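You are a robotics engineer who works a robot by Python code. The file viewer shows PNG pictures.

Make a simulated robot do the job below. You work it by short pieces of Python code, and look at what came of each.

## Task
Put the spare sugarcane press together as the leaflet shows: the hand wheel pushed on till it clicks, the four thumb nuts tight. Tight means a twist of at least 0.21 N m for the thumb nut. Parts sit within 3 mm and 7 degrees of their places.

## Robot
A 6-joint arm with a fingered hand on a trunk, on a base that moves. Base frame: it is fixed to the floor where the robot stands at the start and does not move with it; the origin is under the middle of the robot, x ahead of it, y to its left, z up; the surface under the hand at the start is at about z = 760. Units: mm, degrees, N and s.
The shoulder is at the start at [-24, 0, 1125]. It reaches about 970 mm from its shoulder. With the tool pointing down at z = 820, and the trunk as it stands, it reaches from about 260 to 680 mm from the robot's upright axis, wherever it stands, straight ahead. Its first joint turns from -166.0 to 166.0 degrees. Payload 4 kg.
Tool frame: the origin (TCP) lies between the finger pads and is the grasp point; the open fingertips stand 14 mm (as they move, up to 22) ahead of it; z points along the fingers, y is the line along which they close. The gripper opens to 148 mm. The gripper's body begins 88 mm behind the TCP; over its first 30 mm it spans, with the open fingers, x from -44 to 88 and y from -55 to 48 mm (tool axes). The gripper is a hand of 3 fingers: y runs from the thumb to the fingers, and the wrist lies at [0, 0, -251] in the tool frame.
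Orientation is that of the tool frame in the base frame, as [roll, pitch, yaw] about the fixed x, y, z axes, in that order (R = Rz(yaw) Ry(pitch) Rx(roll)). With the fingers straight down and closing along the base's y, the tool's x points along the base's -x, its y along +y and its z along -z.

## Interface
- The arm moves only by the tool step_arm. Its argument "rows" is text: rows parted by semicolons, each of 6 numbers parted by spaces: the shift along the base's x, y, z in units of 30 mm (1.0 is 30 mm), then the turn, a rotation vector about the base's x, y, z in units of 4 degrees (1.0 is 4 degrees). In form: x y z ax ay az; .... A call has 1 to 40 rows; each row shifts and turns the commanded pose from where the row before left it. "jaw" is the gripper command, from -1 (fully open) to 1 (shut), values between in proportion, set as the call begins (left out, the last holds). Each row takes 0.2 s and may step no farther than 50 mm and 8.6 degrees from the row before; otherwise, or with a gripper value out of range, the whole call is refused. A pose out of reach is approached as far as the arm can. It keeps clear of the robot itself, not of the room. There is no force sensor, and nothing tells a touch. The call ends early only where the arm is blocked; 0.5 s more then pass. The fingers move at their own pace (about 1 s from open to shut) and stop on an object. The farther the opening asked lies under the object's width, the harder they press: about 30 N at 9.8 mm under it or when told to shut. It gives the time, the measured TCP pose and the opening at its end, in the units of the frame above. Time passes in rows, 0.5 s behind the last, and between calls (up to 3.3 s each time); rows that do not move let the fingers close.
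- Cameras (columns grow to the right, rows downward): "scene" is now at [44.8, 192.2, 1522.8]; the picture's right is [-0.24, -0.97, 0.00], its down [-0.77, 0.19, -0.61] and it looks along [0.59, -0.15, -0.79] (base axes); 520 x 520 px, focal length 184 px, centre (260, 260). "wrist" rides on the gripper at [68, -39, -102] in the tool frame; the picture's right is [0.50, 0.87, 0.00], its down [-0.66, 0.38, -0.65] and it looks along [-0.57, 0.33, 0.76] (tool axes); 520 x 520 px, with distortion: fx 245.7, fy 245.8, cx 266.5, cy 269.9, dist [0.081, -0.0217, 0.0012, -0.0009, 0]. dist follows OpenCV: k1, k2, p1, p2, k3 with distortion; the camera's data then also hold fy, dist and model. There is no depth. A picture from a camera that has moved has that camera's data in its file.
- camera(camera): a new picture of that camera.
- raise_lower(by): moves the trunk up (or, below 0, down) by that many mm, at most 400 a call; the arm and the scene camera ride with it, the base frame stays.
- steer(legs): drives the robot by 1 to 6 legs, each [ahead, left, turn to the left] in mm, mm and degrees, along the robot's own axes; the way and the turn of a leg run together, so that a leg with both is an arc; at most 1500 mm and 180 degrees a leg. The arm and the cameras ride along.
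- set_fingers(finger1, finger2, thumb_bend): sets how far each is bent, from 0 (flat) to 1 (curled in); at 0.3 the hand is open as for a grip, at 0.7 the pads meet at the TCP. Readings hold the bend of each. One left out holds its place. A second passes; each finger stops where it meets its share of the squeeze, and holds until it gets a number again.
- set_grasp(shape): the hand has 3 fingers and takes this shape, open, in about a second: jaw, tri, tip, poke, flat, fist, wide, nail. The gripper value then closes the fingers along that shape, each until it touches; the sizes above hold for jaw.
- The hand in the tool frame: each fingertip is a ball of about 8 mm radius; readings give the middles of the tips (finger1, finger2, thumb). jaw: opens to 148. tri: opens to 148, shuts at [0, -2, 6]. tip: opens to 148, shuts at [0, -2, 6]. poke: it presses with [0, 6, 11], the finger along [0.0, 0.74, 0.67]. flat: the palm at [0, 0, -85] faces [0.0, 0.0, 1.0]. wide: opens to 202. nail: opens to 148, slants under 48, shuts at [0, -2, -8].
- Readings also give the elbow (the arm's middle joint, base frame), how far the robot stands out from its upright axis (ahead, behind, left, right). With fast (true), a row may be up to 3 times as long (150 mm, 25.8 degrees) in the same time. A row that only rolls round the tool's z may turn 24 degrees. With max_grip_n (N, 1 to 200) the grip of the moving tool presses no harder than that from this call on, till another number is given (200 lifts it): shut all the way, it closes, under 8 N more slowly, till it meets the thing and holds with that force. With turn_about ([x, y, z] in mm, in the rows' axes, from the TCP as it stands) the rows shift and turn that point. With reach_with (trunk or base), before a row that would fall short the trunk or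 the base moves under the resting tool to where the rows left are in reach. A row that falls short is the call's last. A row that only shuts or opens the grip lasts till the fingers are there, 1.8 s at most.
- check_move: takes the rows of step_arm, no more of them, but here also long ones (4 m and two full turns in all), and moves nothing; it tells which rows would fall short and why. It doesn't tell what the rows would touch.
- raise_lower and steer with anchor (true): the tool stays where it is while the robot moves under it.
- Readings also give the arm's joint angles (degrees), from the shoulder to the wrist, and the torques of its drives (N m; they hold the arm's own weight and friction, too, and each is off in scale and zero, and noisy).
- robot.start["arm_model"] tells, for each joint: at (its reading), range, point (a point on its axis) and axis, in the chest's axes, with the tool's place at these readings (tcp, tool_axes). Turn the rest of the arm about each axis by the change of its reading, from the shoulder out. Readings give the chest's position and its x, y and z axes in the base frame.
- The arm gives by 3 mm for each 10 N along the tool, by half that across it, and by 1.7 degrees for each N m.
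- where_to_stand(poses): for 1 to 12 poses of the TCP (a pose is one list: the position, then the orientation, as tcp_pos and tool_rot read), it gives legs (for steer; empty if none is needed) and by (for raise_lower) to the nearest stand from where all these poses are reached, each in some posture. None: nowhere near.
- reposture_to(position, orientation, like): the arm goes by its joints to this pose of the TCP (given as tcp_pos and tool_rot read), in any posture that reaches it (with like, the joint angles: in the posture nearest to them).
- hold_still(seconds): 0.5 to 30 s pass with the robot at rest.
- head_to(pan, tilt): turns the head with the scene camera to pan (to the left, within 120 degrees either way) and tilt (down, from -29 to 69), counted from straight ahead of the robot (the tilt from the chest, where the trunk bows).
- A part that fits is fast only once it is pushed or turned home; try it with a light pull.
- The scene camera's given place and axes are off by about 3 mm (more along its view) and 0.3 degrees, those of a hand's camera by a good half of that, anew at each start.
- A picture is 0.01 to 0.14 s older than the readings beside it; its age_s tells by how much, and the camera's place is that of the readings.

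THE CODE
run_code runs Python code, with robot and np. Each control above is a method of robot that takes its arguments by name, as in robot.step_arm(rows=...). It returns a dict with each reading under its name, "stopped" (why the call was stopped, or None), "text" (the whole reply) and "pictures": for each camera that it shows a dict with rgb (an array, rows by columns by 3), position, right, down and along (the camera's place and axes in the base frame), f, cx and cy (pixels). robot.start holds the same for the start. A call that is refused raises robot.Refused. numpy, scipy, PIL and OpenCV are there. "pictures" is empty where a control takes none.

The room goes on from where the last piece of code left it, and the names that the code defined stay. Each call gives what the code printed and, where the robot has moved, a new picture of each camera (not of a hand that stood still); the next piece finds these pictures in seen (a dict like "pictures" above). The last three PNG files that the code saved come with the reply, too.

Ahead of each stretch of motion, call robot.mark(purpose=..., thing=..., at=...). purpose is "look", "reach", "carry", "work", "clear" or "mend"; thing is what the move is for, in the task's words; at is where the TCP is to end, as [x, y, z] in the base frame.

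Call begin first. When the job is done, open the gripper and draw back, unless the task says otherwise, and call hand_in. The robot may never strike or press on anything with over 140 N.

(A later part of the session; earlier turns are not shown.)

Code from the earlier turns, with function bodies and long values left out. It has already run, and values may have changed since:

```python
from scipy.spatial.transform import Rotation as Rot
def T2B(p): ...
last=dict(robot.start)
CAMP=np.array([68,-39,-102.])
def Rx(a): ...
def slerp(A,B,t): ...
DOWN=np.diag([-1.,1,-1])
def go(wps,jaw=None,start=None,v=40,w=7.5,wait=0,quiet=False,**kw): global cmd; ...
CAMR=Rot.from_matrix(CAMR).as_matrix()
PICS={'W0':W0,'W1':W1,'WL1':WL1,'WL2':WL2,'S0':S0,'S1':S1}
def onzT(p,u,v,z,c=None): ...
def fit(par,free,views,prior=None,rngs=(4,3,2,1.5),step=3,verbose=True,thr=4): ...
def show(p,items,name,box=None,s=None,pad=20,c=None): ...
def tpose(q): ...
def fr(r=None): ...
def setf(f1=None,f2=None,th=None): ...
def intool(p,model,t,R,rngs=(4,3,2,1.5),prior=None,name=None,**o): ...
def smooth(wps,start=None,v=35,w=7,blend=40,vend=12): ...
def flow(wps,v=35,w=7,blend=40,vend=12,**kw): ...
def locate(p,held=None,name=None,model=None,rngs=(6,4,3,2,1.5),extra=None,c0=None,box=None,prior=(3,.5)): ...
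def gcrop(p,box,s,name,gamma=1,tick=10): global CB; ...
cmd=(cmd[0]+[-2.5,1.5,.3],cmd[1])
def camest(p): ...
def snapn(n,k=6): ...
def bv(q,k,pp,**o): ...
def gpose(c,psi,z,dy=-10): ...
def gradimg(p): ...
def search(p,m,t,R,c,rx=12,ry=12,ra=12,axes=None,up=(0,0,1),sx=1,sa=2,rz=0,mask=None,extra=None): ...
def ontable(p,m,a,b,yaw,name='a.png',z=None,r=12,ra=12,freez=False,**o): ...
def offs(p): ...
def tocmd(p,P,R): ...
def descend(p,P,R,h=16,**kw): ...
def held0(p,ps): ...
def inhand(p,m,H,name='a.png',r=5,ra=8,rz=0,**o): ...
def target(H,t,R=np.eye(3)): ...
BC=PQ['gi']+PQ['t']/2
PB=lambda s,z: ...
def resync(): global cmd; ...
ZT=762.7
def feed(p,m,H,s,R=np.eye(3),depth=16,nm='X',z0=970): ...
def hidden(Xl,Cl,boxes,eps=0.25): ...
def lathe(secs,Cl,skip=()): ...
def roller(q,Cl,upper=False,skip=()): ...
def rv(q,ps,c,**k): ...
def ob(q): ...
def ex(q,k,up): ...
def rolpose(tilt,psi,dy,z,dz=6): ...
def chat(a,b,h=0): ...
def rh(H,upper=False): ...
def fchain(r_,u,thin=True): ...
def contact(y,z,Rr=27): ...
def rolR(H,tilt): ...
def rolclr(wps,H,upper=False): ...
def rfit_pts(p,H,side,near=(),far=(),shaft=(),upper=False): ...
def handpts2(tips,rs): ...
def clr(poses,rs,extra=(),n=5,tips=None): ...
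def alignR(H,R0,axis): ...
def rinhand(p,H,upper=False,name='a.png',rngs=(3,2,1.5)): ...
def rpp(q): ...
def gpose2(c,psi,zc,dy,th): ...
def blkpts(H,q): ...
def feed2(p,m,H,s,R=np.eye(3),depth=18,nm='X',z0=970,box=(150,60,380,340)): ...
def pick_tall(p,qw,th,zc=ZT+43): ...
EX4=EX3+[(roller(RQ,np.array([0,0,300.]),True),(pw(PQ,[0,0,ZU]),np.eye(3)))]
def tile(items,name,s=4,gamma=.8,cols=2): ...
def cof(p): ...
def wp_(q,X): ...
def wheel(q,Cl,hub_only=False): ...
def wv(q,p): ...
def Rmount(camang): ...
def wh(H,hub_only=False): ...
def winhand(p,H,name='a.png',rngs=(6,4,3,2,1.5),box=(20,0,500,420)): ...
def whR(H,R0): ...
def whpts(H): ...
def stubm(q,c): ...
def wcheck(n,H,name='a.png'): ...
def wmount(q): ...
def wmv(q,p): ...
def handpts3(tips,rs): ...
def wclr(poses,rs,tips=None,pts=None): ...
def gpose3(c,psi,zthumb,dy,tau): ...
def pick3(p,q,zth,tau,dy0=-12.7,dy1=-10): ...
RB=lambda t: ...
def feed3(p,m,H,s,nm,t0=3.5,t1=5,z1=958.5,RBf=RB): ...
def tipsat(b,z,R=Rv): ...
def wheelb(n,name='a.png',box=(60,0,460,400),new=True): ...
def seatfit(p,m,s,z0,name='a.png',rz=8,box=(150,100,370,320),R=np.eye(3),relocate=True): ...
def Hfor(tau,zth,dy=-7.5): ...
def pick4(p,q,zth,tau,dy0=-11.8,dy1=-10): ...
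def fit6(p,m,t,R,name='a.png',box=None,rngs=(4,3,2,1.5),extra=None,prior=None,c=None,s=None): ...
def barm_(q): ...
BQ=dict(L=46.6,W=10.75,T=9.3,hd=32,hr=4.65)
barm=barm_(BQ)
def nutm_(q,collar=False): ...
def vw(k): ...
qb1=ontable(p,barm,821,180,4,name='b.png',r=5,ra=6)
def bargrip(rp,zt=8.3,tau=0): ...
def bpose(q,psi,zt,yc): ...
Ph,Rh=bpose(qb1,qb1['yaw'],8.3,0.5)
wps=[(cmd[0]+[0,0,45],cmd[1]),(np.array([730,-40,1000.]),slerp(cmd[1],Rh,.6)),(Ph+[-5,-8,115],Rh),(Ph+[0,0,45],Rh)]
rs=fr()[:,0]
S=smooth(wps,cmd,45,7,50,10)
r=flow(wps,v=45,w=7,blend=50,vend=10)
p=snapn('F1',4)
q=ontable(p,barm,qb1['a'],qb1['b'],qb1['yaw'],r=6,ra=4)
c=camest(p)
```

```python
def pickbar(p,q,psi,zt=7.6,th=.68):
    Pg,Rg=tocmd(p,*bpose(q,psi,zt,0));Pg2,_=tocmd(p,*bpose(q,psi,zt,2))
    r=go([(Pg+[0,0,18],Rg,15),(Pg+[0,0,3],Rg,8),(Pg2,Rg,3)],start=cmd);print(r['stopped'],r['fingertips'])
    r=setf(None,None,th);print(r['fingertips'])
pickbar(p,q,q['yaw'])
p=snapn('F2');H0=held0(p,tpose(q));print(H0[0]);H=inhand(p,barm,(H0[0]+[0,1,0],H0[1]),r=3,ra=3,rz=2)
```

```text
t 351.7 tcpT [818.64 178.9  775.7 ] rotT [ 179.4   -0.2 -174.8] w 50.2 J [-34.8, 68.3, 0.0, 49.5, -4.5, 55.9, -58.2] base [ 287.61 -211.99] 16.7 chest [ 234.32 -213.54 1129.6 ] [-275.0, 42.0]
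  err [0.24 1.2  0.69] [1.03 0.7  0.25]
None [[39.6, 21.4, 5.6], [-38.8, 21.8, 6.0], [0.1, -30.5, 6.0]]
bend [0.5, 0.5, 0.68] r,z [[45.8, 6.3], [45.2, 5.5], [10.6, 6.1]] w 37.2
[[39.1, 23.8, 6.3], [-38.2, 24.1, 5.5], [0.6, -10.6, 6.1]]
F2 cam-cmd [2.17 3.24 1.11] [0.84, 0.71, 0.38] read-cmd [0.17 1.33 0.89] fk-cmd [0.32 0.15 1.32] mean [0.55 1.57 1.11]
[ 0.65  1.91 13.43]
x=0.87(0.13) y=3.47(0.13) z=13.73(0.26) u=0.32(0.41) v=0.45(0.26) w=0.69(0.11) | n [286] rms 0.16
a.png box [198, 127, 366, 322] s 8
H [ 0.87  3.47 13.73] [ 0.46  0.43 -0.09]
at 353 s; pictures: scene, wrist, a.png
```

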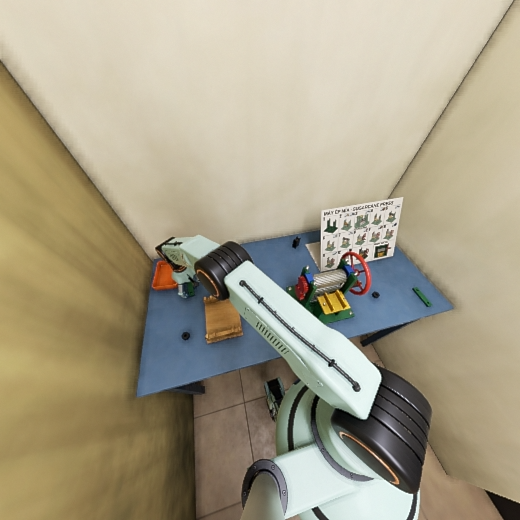

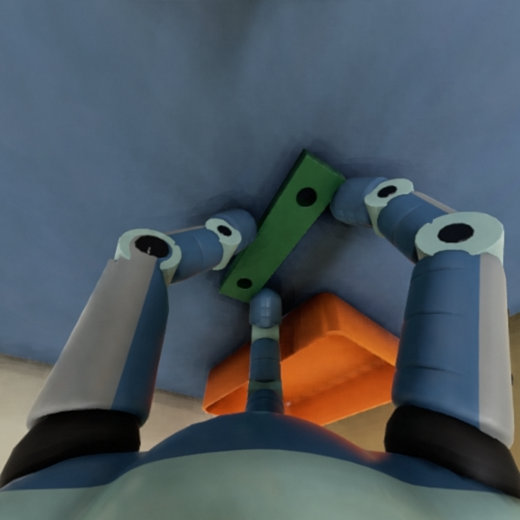

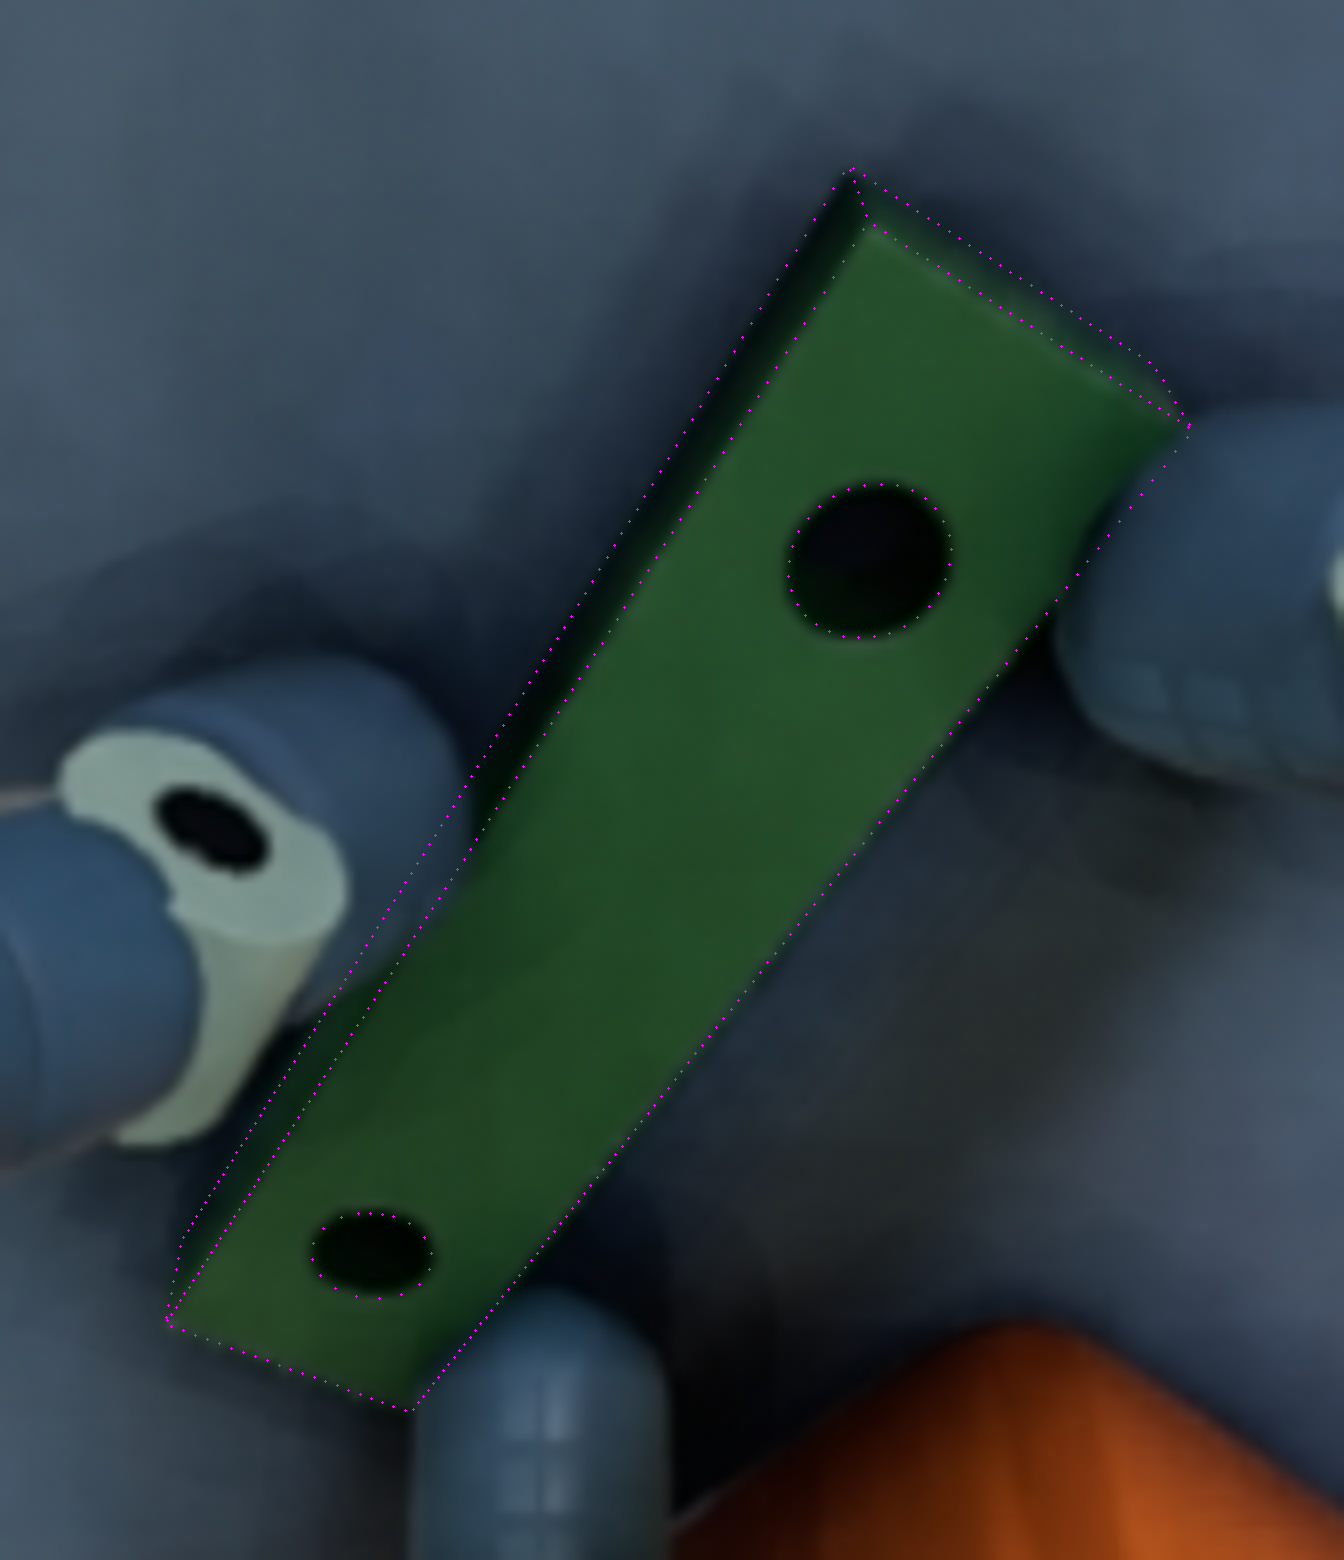

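```python
Pe,Re=target(H,(0,BC,969),np.eye(3))
robot.mark(purpose='carry',thing='green bar',at=T2B(Pe).tolist())
r=go([(cmd[0]+[0,0,8],cmd[1],4),(cmd[0]+[-2,-3,50],cmd[1],14)],start=cmd);print(r['fingertips'])
p=snapn('F3',4);H=inhand(p,barm,H,r=3,ra=3,rz=3)
```

```text
t 354.6 tcpT [816.55 177.86 825.5 ] rotT [ 179.3   -0.1 -174.8] w 37.2 J [-35.0, 62.1, 0.0, 53.8, -4.4, 57.7, -58.2] base [ 287.61 -211.99] 16.7 chest [ 234.2  -213.61 1129.6 ] [-275.0, 42.0]
  err [0.15 3.16 0.49] [1.14 0.61 0.25]
[[39.2, 22.0, 6.3], [-39.1, 23.3, 6.0], [-0.6, -12.5, 5.7]]
F3 cam-cmd [2.51 2.37 1.56] [0.77, 0.61, 0.26] read-cmd [0.15 3.16 0.49] fk-cmd [0.35 0.74 1.45] mean [0.67 2.09 1.16]
x=6.32(0.10) y=-6.29(0.17) z=-5.07(0.59) u=-12.73(0.35) v=-7.30(0.43) w=5.48(0.14) | n [224] rms 0.23
a.png box [172, 111, 367, 344] s 8
H [ 6.32 -6.29 -5.07] [-12.07  -7.2    2.4 ]
at 355 s; pictures: scene, wrist, a.png
```

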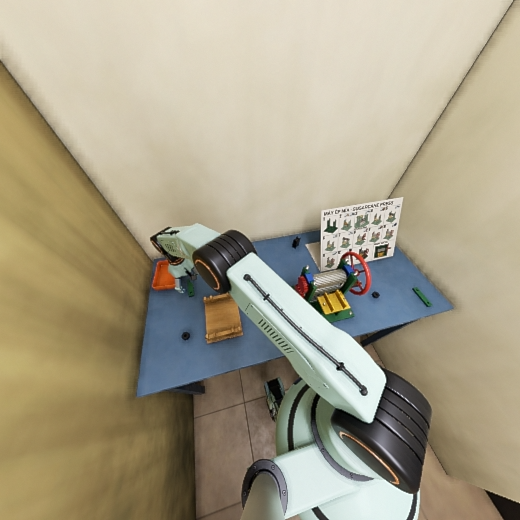

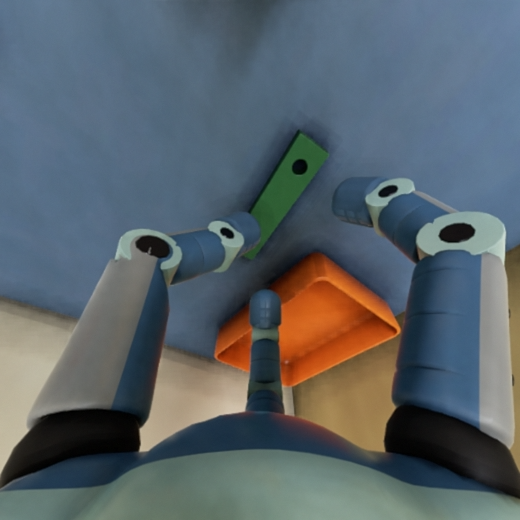

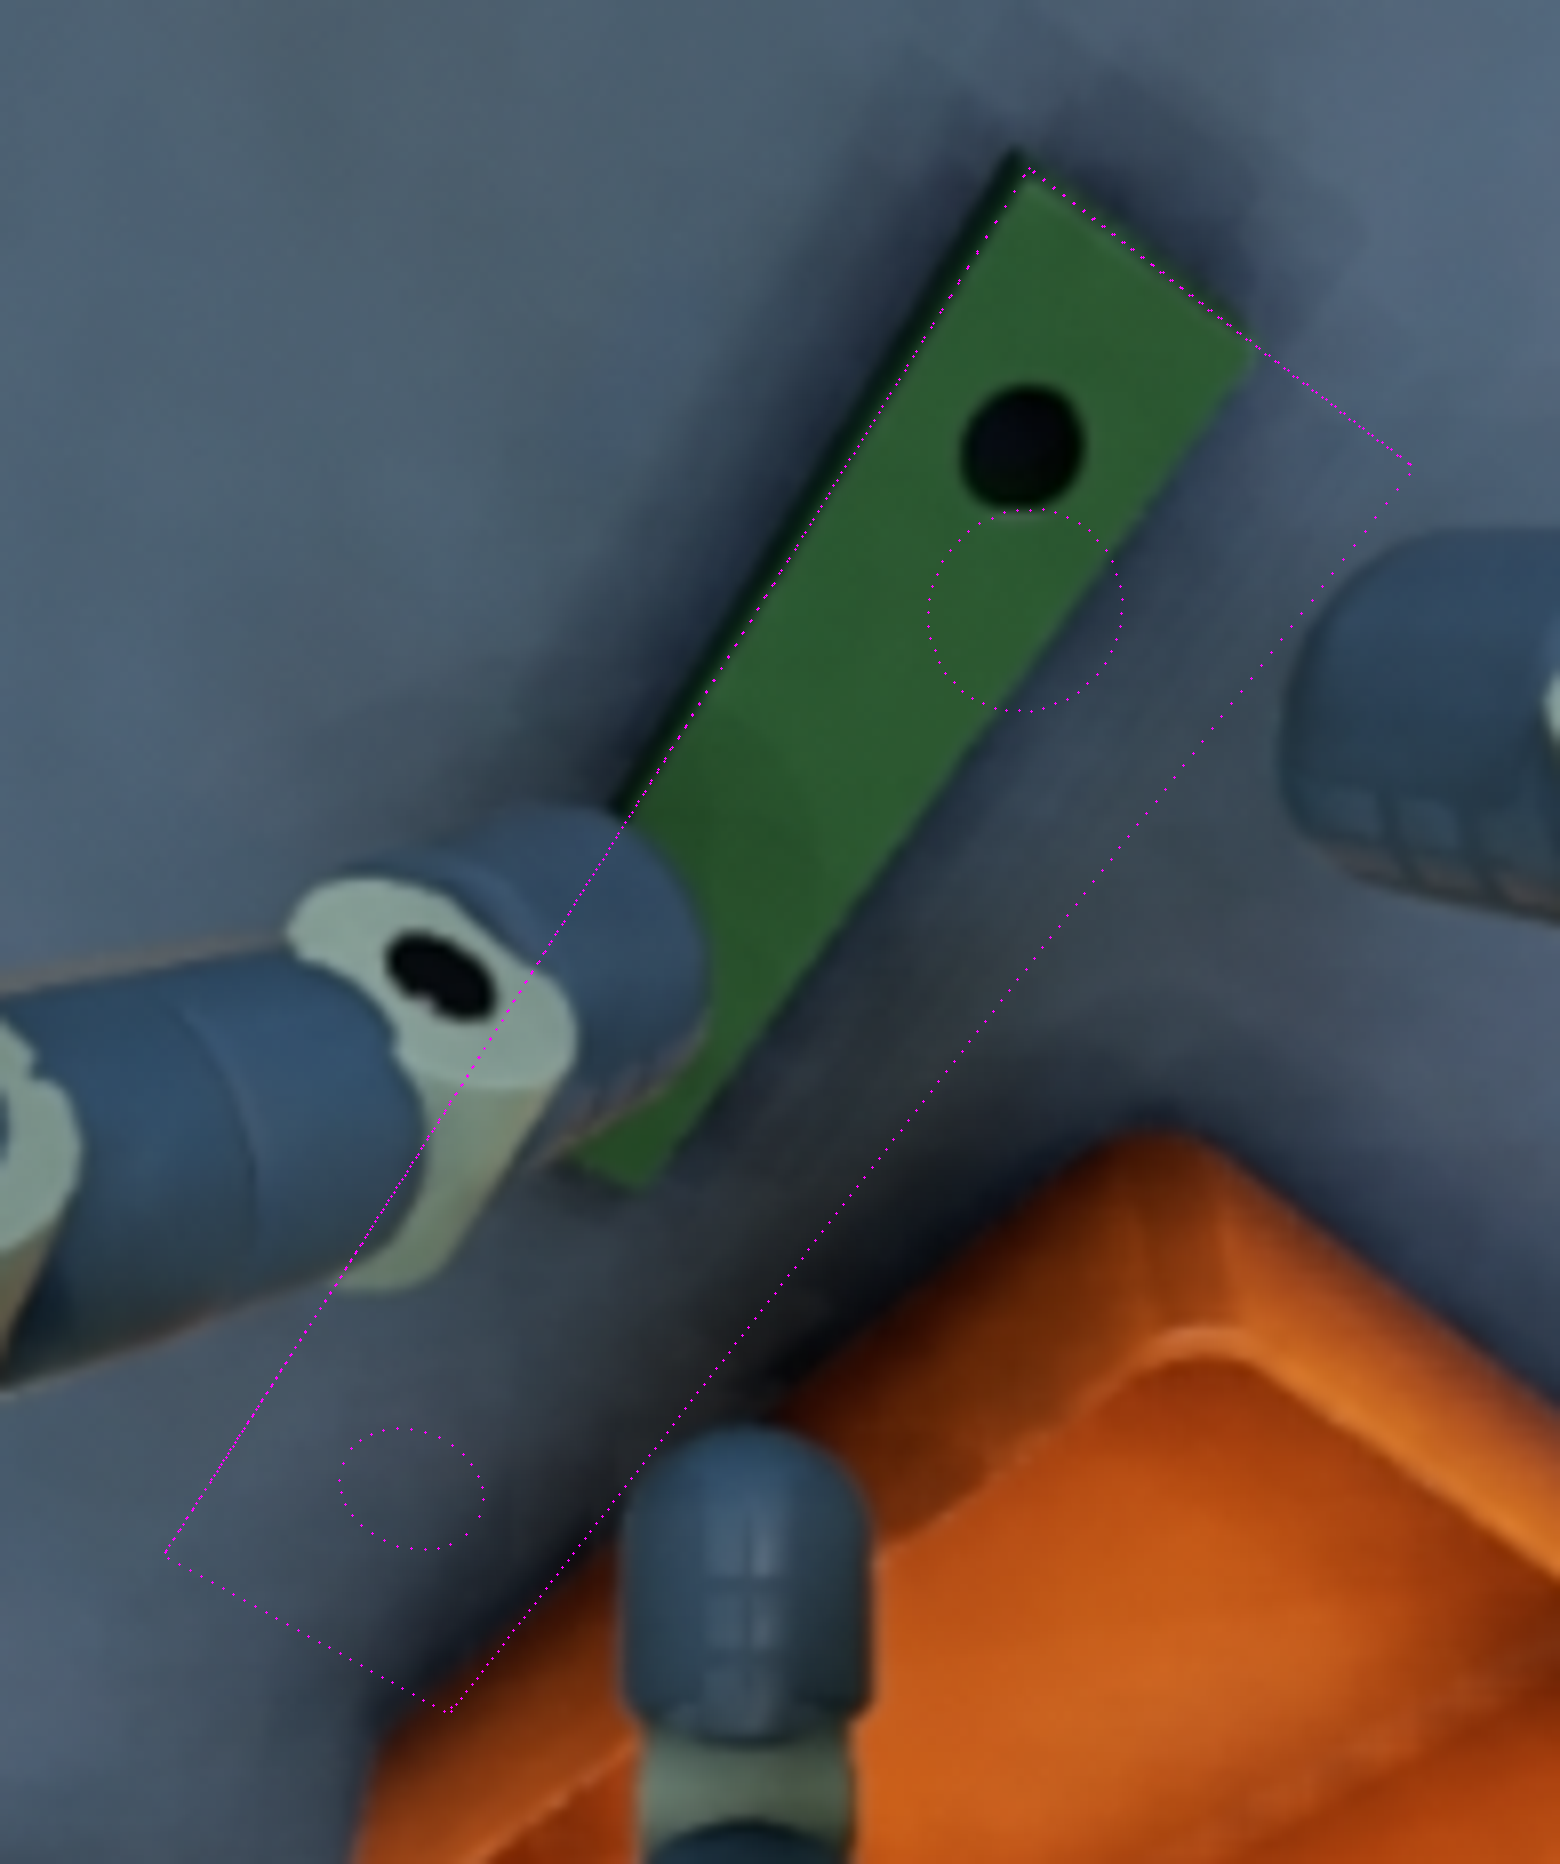

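```python
q=ontable(p,barm,818.1,183,5,r=4,ra=3,name=None)
robot.mark(purpose='mend',thing='green bar',at=T2B(bpose(q,q['yaw'],7.2,4)[0]).tolist())
setf(None,None,.625)
def pickbar(p,q,psi,zt=7.2,th=.715,y0=1.5,y1=4):
    Pg,Rg=tocmd(p,*bpose(q,psi,zt,y0));Pg2,_=tocmd(p,*bpose(q,psi,zt,y1))
    r=go([(Pg+[0,0,18],Rg,16),(Pg+[0,0,3],Rg,8),(Pg2,Rg,3)],start=cmd);print(r['stopped'],r['fingertips'])
    r=setf(None,None,th);print(r['fingertips'])
pickbar(p,q,q['yaw'])
p=snapn('F4');H0=held0(p,tpose(q));print(H0[0]);H=inhand(p,barm,(H0[0]+[0,1,0],H0[1]),r=3,ra=3,rz=2)
```

```text
a=817.67(0.07) b=183.08(0.04) yaw=3.47(0.09) | n [428] rms 0.22
bend [0.5, 0.5, 0.62] r,z [[45.0, 6.3], [45.5, 6.0], [22.0, 6.6]] w 44.5
t 357.3 tcpT [818.19 179.14 776.5 ] rotT [ 179.7   -0.3 -176.5] w 44.8 J [-34.9, 68.5, 0.0, 49.3, -4.9, 56.3, -56.1] base [ 287.61 -211.99] 16.7 chest [ 234.22 -213.51 1129.6 ] [-275.0, 42.0]
  err [0.94 2.14 1.76] [0.82 0.75 0.21]
None [[39.2, 22.0, 6.3], [-39.1, 23.3, 6.0], [-0.2, -23.3, 5.7]]
bend [0.49, 0.49, 0.7] r,z [[46.0, 5.7], [47.5, 5.8], [8.7, 7.0]] w 36.3
[[38.8, 24.7, 5.7], [-39.7, 26.0, 5.8], [-0.3, -8.7, 7.0]]
F4 cam-cmd [3.24 1.08 0.83] [0.36, 0.78, 0.15] read-cmd [0.89 0.59 1.36] fk-cmd [ 0.59 -0.07  1.06] mean [1.24 0.53 1.09]
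[ 0.45  5.65 13.1 ]
x=0.41(0.14) y=6.77(0.14) z=13.55(0.27) u=0.14(0.41) v=0.36(0.27) w=-0.86(0.12) | n [275] rms 0.16
a.png box [202, 132, 371, 325] s 8
H [ 0.41  6.77 13.55] [-0.14  0.22  0.07]
at 359 s; pictures: scene, wrist, a.png
```

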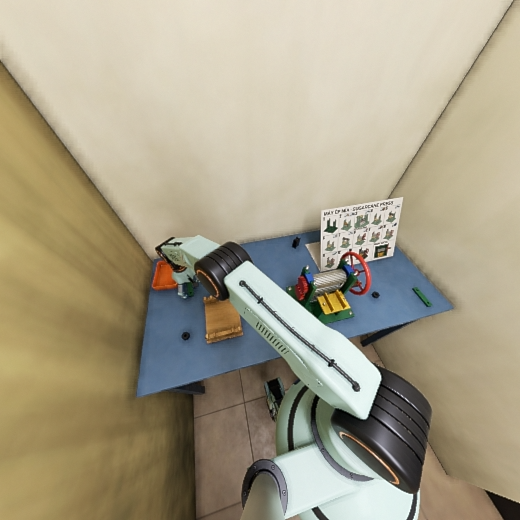

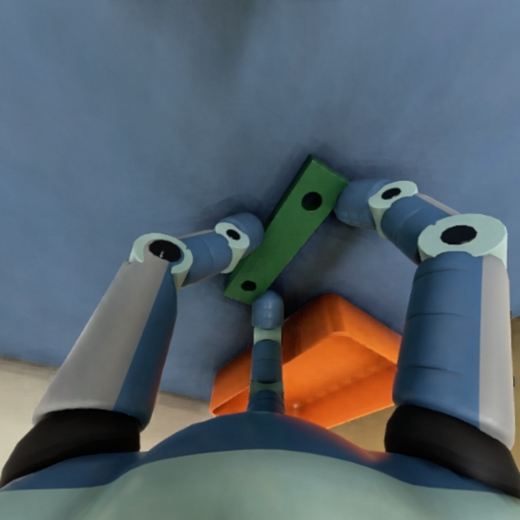

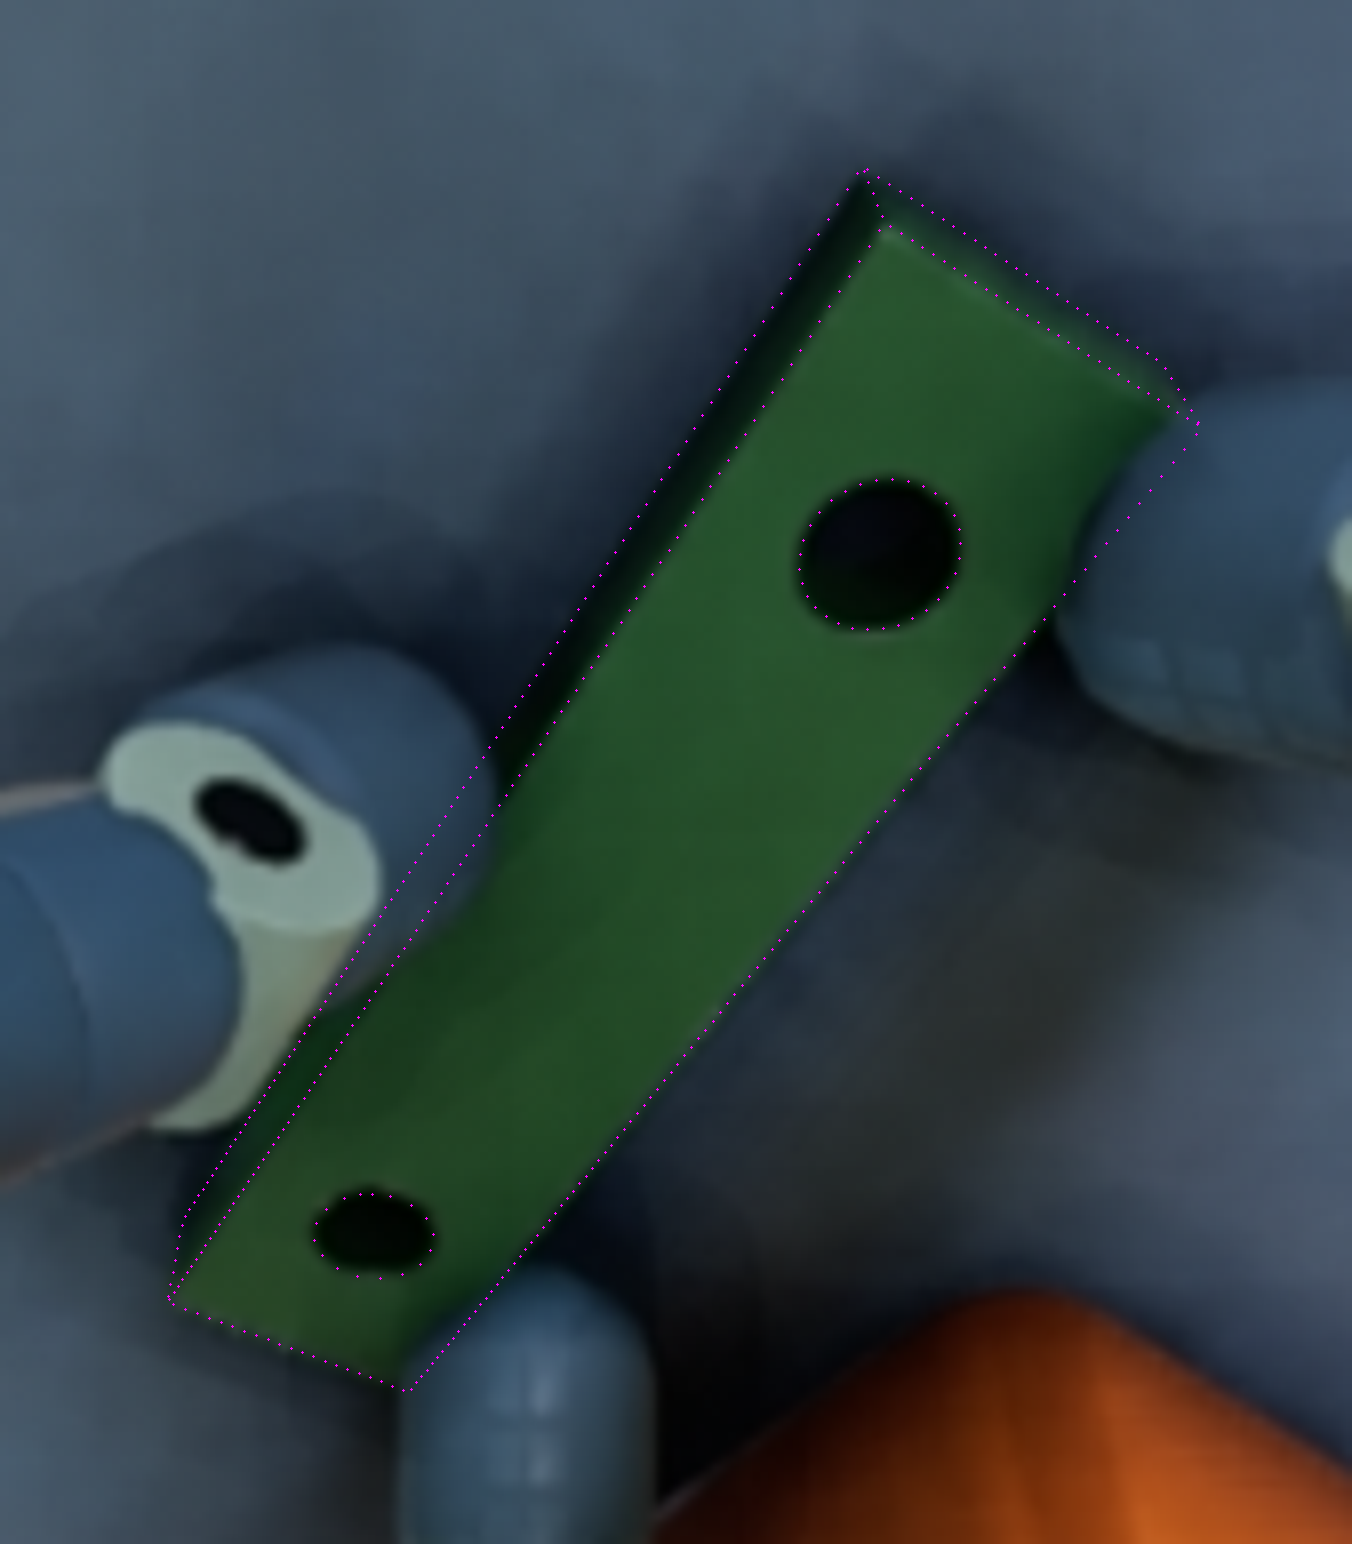

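```python
robot.mark(purpose='carry',thing='green bar',at=T2B(Pe).tolist())
r=go([(cmd[0]+[0,0,8],cmd[1],4),(cmd[0]+[0,-1,20],cmd[1],6)],start=cmd);print(r['fingertips'])
p=snapn('F5',4);H=inhand(p,barm,H,r=2,ra=2,rz=2)
```

```text
t 360.0 tcpT [819.6  177.57 795.  ] rotT [ 179.9   -0.3 -176.6] w 36.1 J [-35.0, 66.1, 0.0, 50.7, -4.8, 57.2, -56.1] base [ 287.61 -211.99] 16.7 chest [ 234.32 -213.54 1129.6 ] [-275.0, 42.0]
  err [2.35 1.57 0.26] [0.62 0.73 0.11]
[[38.7, 25.7, 5.5], [-39.3, 25.8, 5.2], [0.3, -7.4, 5.8]]
F5 cam-cmd [3.8  1.6  0.76] [0.58, 0.81, 0.21] read-cmd [2.35 1.57 0.26] fk-cmd [0.88 1.47 1.3 ] mean [2.01 1.55 0.77]
x=0.23(0.14) y=8.32(0.17) z=12.97(0.29) u=2.61(0.48) v=-0.07(0.29) w=-0.18(0.14) | n [252] rms 0.15
a.png box [205, 135, 374, 326] s 8
H [ 0.23  8.32 12.97] [ 2.47  0.15 -0.11]
at 360 s; pictures: scene, wrist, a.png
```

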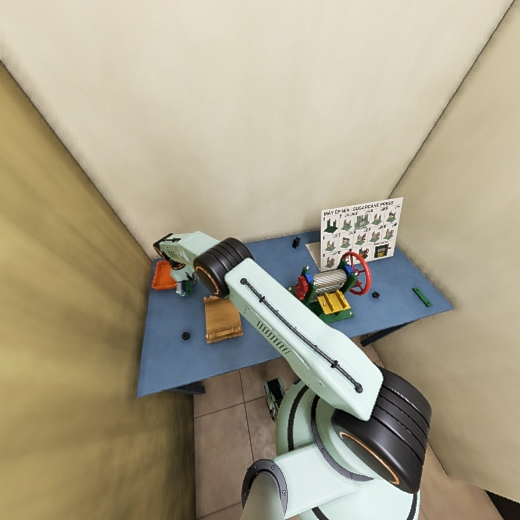

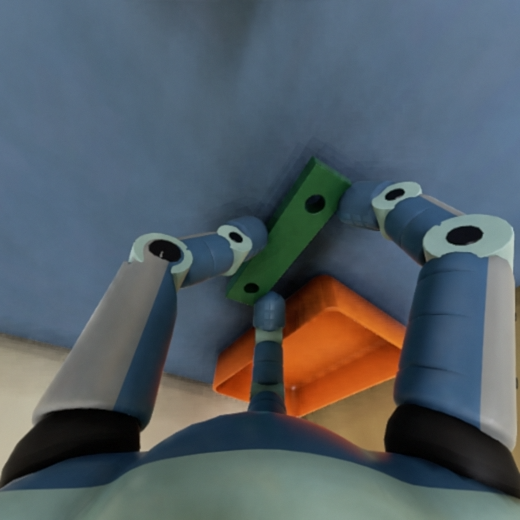

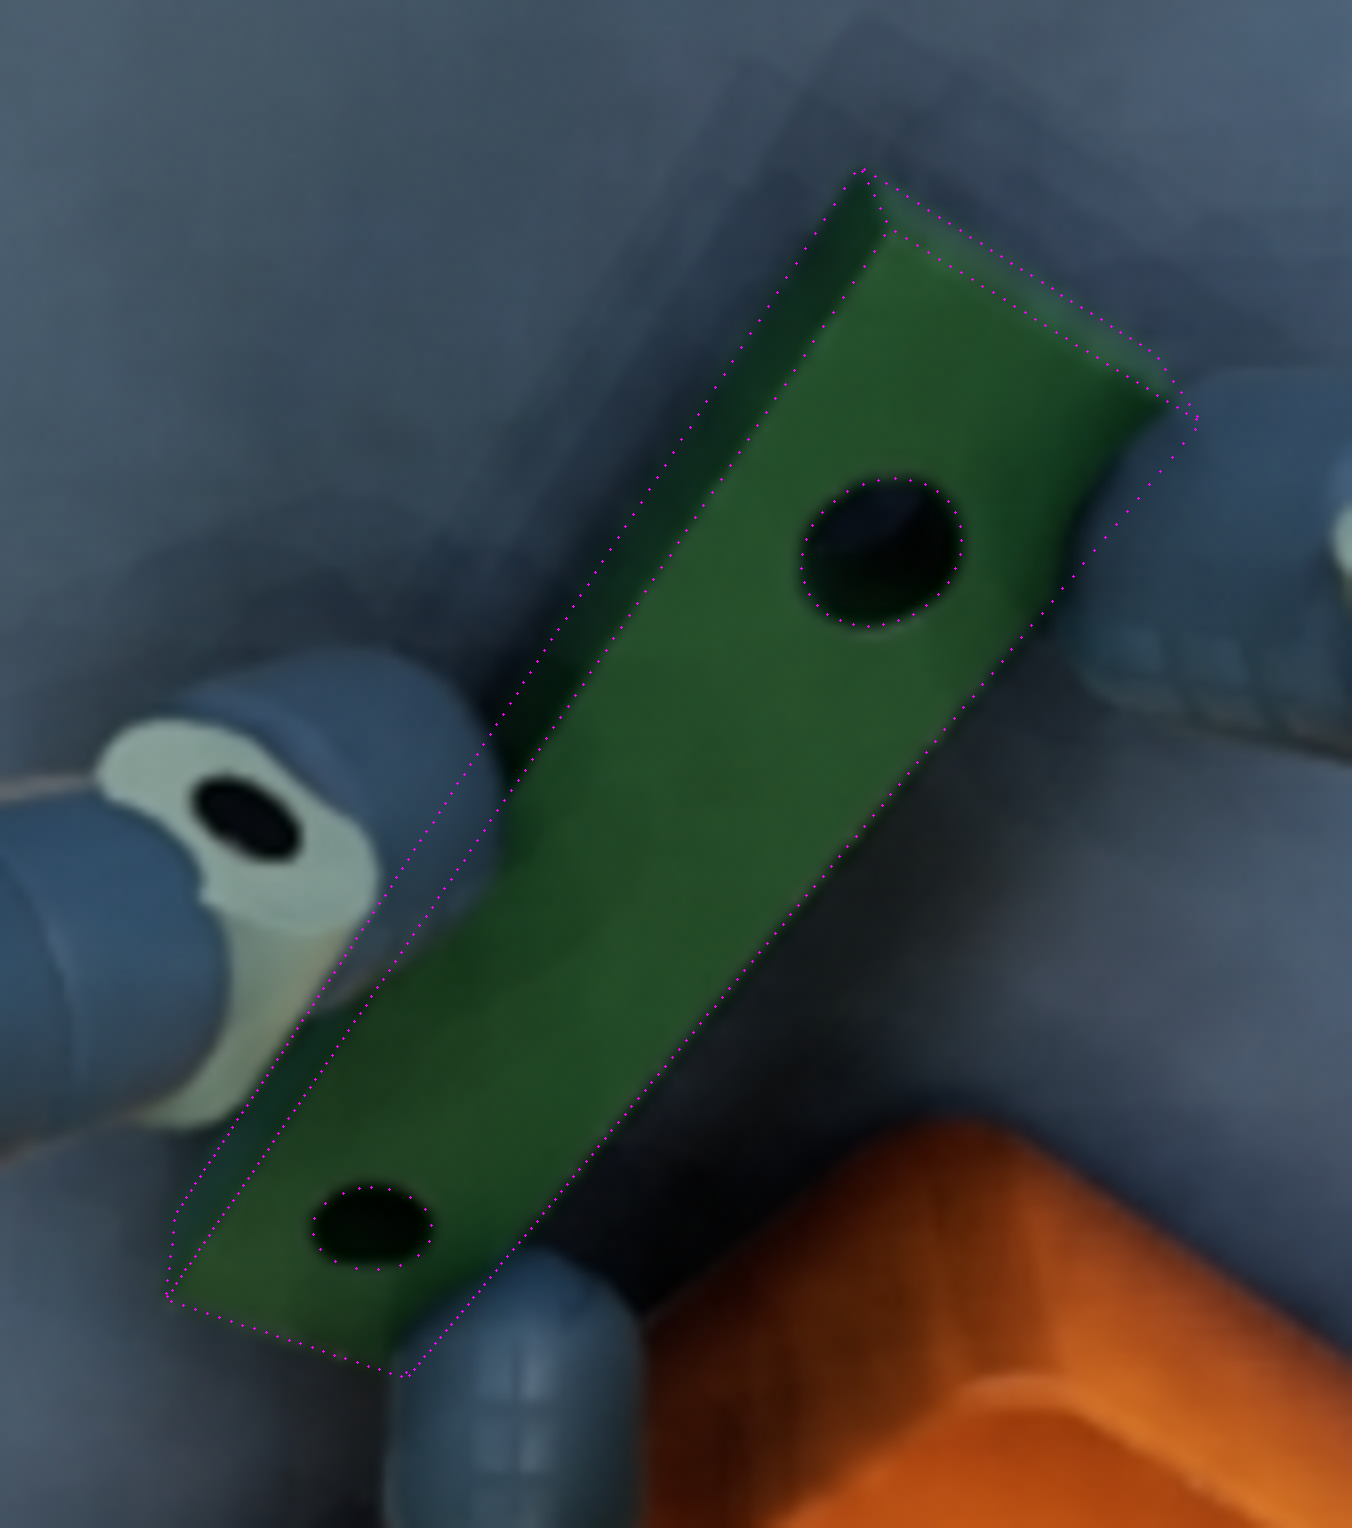

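```python
tips=np.array(last['fingertips']);rs=fr()[:,0]
Pt,Rt=target(H,(0,BC,998),np.eye(3));Pe,Re=target(H,(0,BC,969),np.eye(3))
wps=[(cmd[0]+[-8,-12,75],cmd[1]),(np.array([700,-120,1020.]),slerp(cmd[1],Rt,.7)),(Pt+[3,22,26],Rt),(Pt+[0,0,8],Rt),(Pt,Rt)]
S=smooth(wps,cmd,40,7,50,8);c1=clr(S,rs,tips=tips);print(len(S),c1,clr([(Pe,Re)],rs,tips=tips))
r=flow(wps,v=40,w=7,blend=50,vend=8);print(r['fingertips'])
p=snapn('F6',4);H=inhand(p,barm,H,'b.png',r=3,ra=3,rz=3)
locate(p,(barm,H),'a.png',rngs=(6,4,3,2,1.5),prior=(1.5,.25),extra=EX4,c0=camest(p))
```

```text
21 [('stud/tip', 10.5), ('blueL/tip', 27.5), ('post/tip', 30.3), ('stud/mid', 31.8), ('uproll/tip', 41.6)] [('blueL/tip', 0.6), ('stud/tip', 4.9), ('post/tip', 5.1), ('stud/mid', 10.3), ('uproll/tip', 12.6)]
t 364.5 tcpT [ 632.72 -292.56 1012.7 ] rotT [ 176.8   -0.5 -179.9] w 33.6 J [14.9, 4.5, 0.0, 124.0, 6.9, 45.7, -109.9] base [ 287.61 -211.99] 16.7 chest [ 234.42 -213.57 1129.6 ] [-275.0, 42.0]
  err [0.14 2.22 2.1 ] [0.73 0.65 0.29]
[[38.9, 24.2, 5.8], [-39.1, 23.4, 5.8], [0.3, -4.2, 4.4]]
F6 cam-cmd [2.55 3.39 2.95] [0.72, 0.64, 0.4] read-cmd [0.14 2.22 2.1 ] fk-cmd [-0.28  1.23  1.8 ] mean [0.47 2.28 2.28]
x=1.22(0.17) y=5.33(0.31) z=11.91(0.54) u=-1.66(0.83) v=3.11(0.42) w=0.11(0.23) | n [200] rms 0.26
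b.png box [202, 131, 370, 323] s 8
H [ 1.22  5.33 11.91] [ 0.78  3.22 -1.07]
Ax=2.45(0.30) Ay=0.29(0.37) Az=-1.39(0.48) Au=0.13(0.06) Av=0.35(0.07) Aw=-0.21(0.07) | n [217] rms 0.36
tool [ 635.03 -292.22 1011.19] tool-cmd [2.46, 2.56, 0.59] [0.63, 0.8, 0.07]
held rel press [1.28, 78.78, 999.6] [2.36, 3.82, 1.18]
a.png box [0, 0, 374, 323] s 3.21
at 365 s; pictures: scene, wrist, b.png, a.png
```

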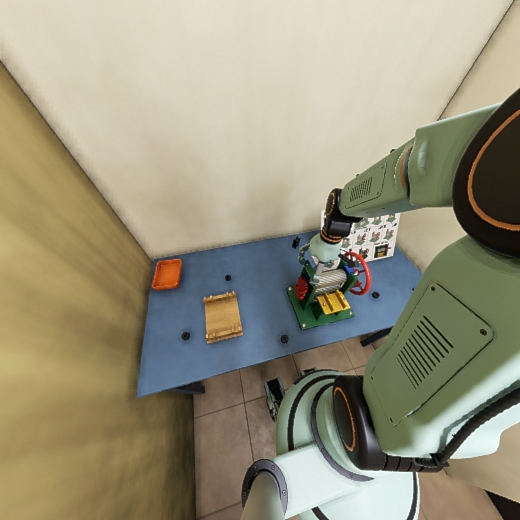

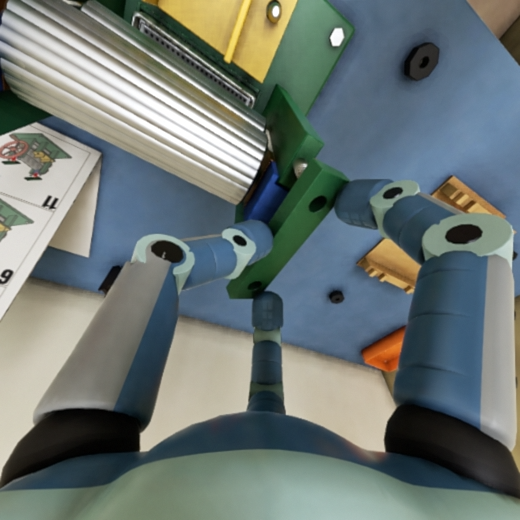

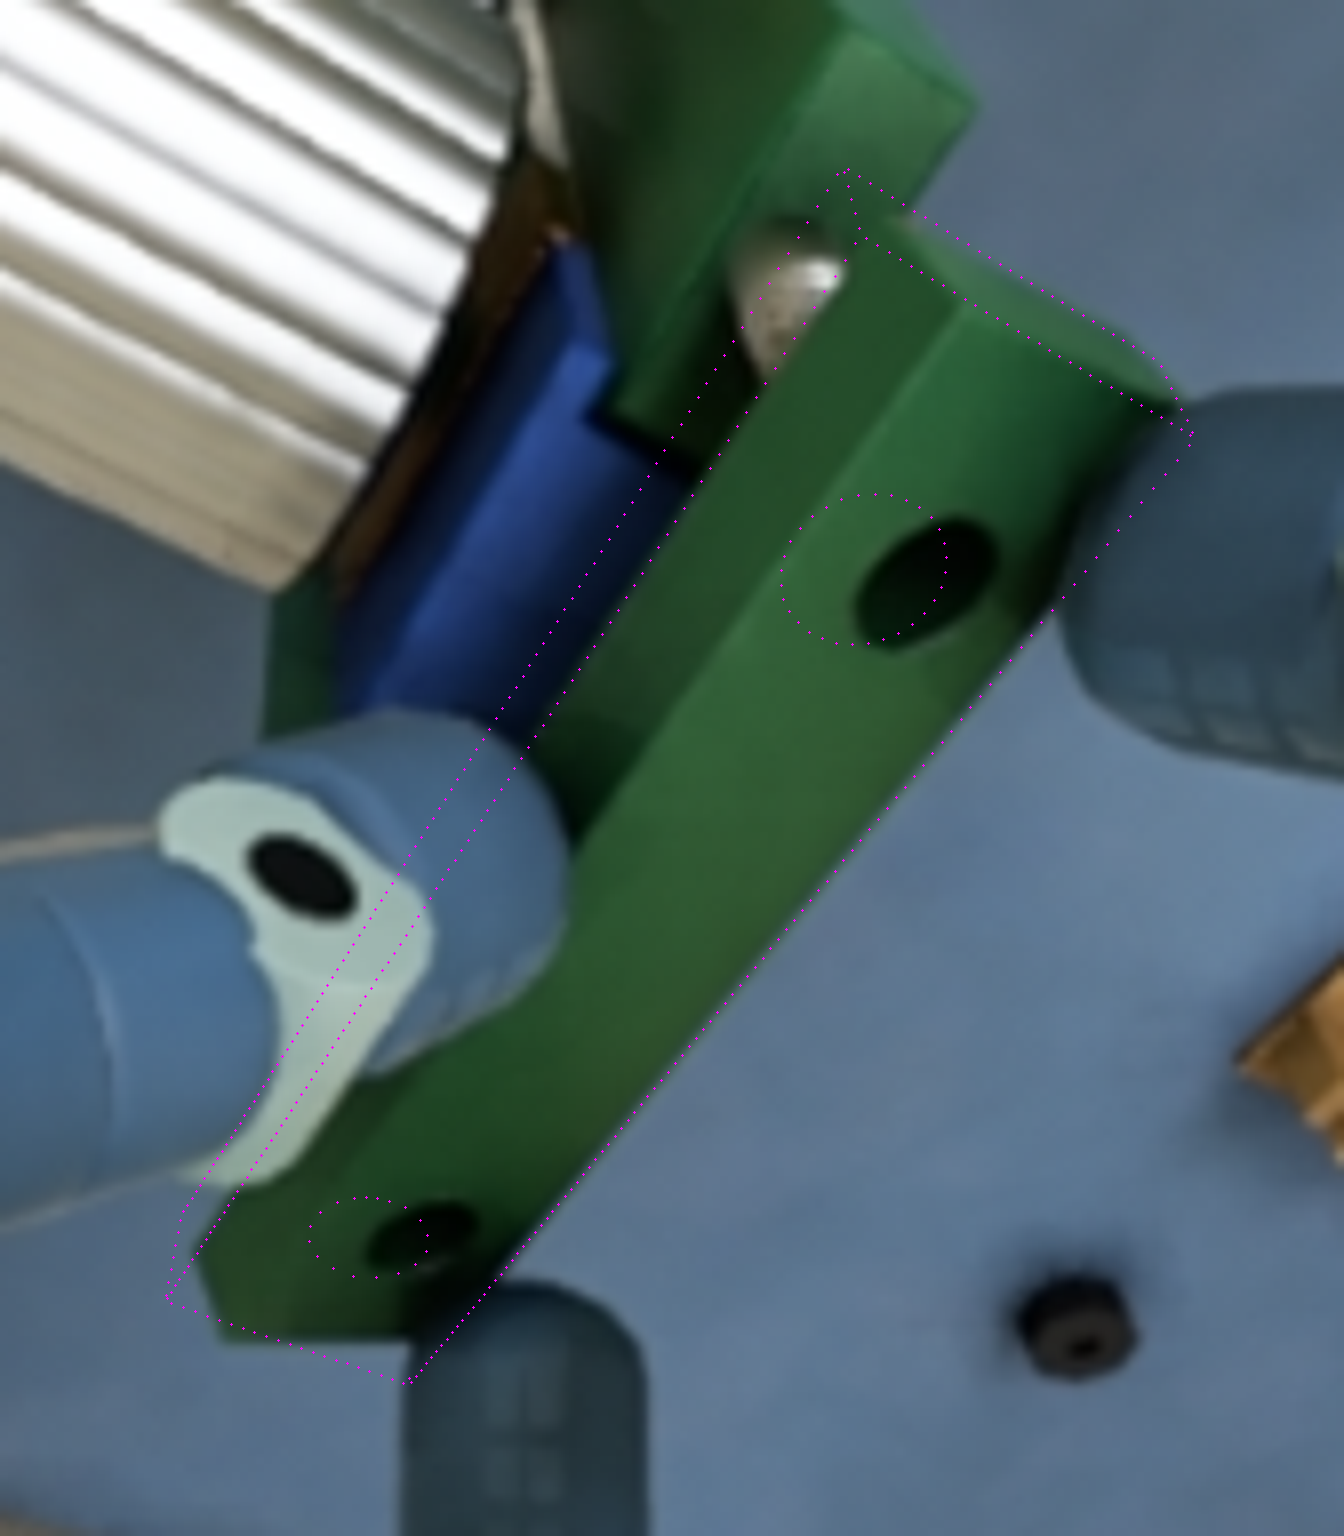

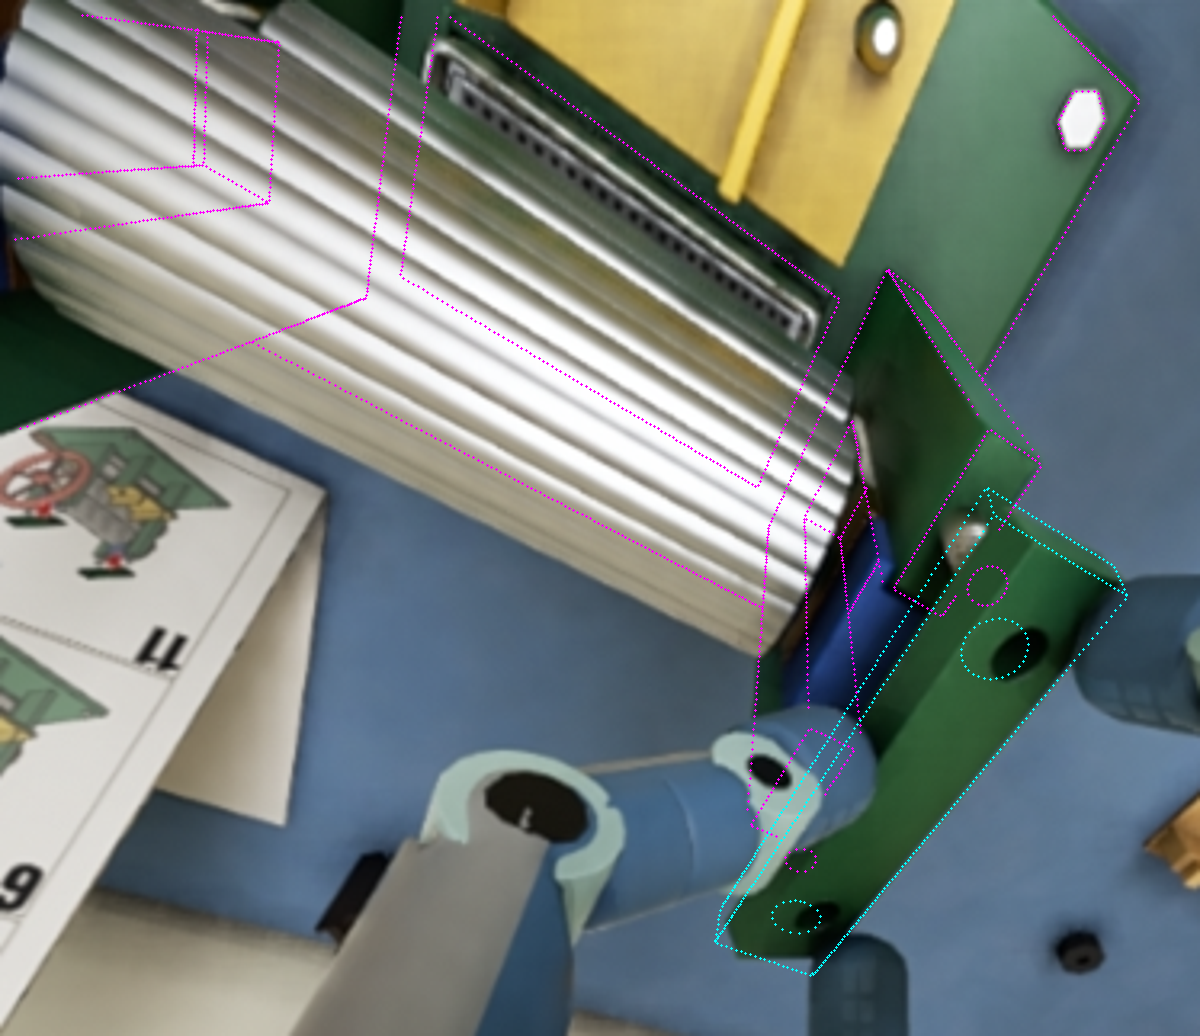

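```python
p=snapn('F7',3);best=[]
for ro in (20,30,40,50):
    R0=Rx(ro)@DOWN.T;t0=np.array([.3,9,9])-R0@[0,0,4.65]
    t,R=search(p,barm,t0,R0,(CAMP,CAMR),3,4,2,rz=4)
    Hh=intool(p,barm,t,R,rngs=(3,2,1.5));print(ro,Hh[0],Rot.from_matrix(Hh[1]@DOWN).as_rotvec(degrees=True));best.append(Hh)
H=best[1];show(p,[(barm,H,(CAMP,CAMR))],'a.png',pad=20,s=6);print(H[0]+H[1]@[0,0,4.65],last['t'])
```

```text
F7 cam-cmd [2.55 3.39 2.95] [0.72, 0.64, 0.4] read-cmd [0.14 2.22 2.1 ] fk-cmd [-0.28  1.23  1.8 ] mean [0.47 2.28 2.28]
x=-0.02(0.11) y=7.09(0.15) z=15.72(0.31) u=3.65(0.34) v=1.00(0.26) w=0.01(0.16) | n [242] rms 0.17
20 [-0.02  7.09 15.72] [23.65  1.   -0.17]
x=-0.01(0.11) y=7.08(0.15) z=15.69(0.31) u=-6.28(0.34) v=1.02(0.27) w=0.08(0.15) | n [242] rms 0.18
30 [-0.01  7.08 15.69] [23.71  1.01 -0.19]
x=-1.31(0.16) y=11.44(0.34) z=22.16(0.69) u=-2.52(0.43) v=-2.81(0.55) w=-0.13(0.27) | n [153] rms 0.28
40 [-1.31 11.44 22.16] [37.42 -2.    2.75]
x=-0.96(0.17) y=11.11(0.33) z=18.95(0.74) u=-2.68(0.45) v=-2.15(0.47) w=1.35(0.24) | n [181] rms 0.25
50 [-0.96 11.11 18.95] [47.31 -1.41  2.2 ]
a.png box [205, 137, 371, 318] s 6
[-0.09  8.95 11.44] 364.5
at 365 s; pictures: a.png
```

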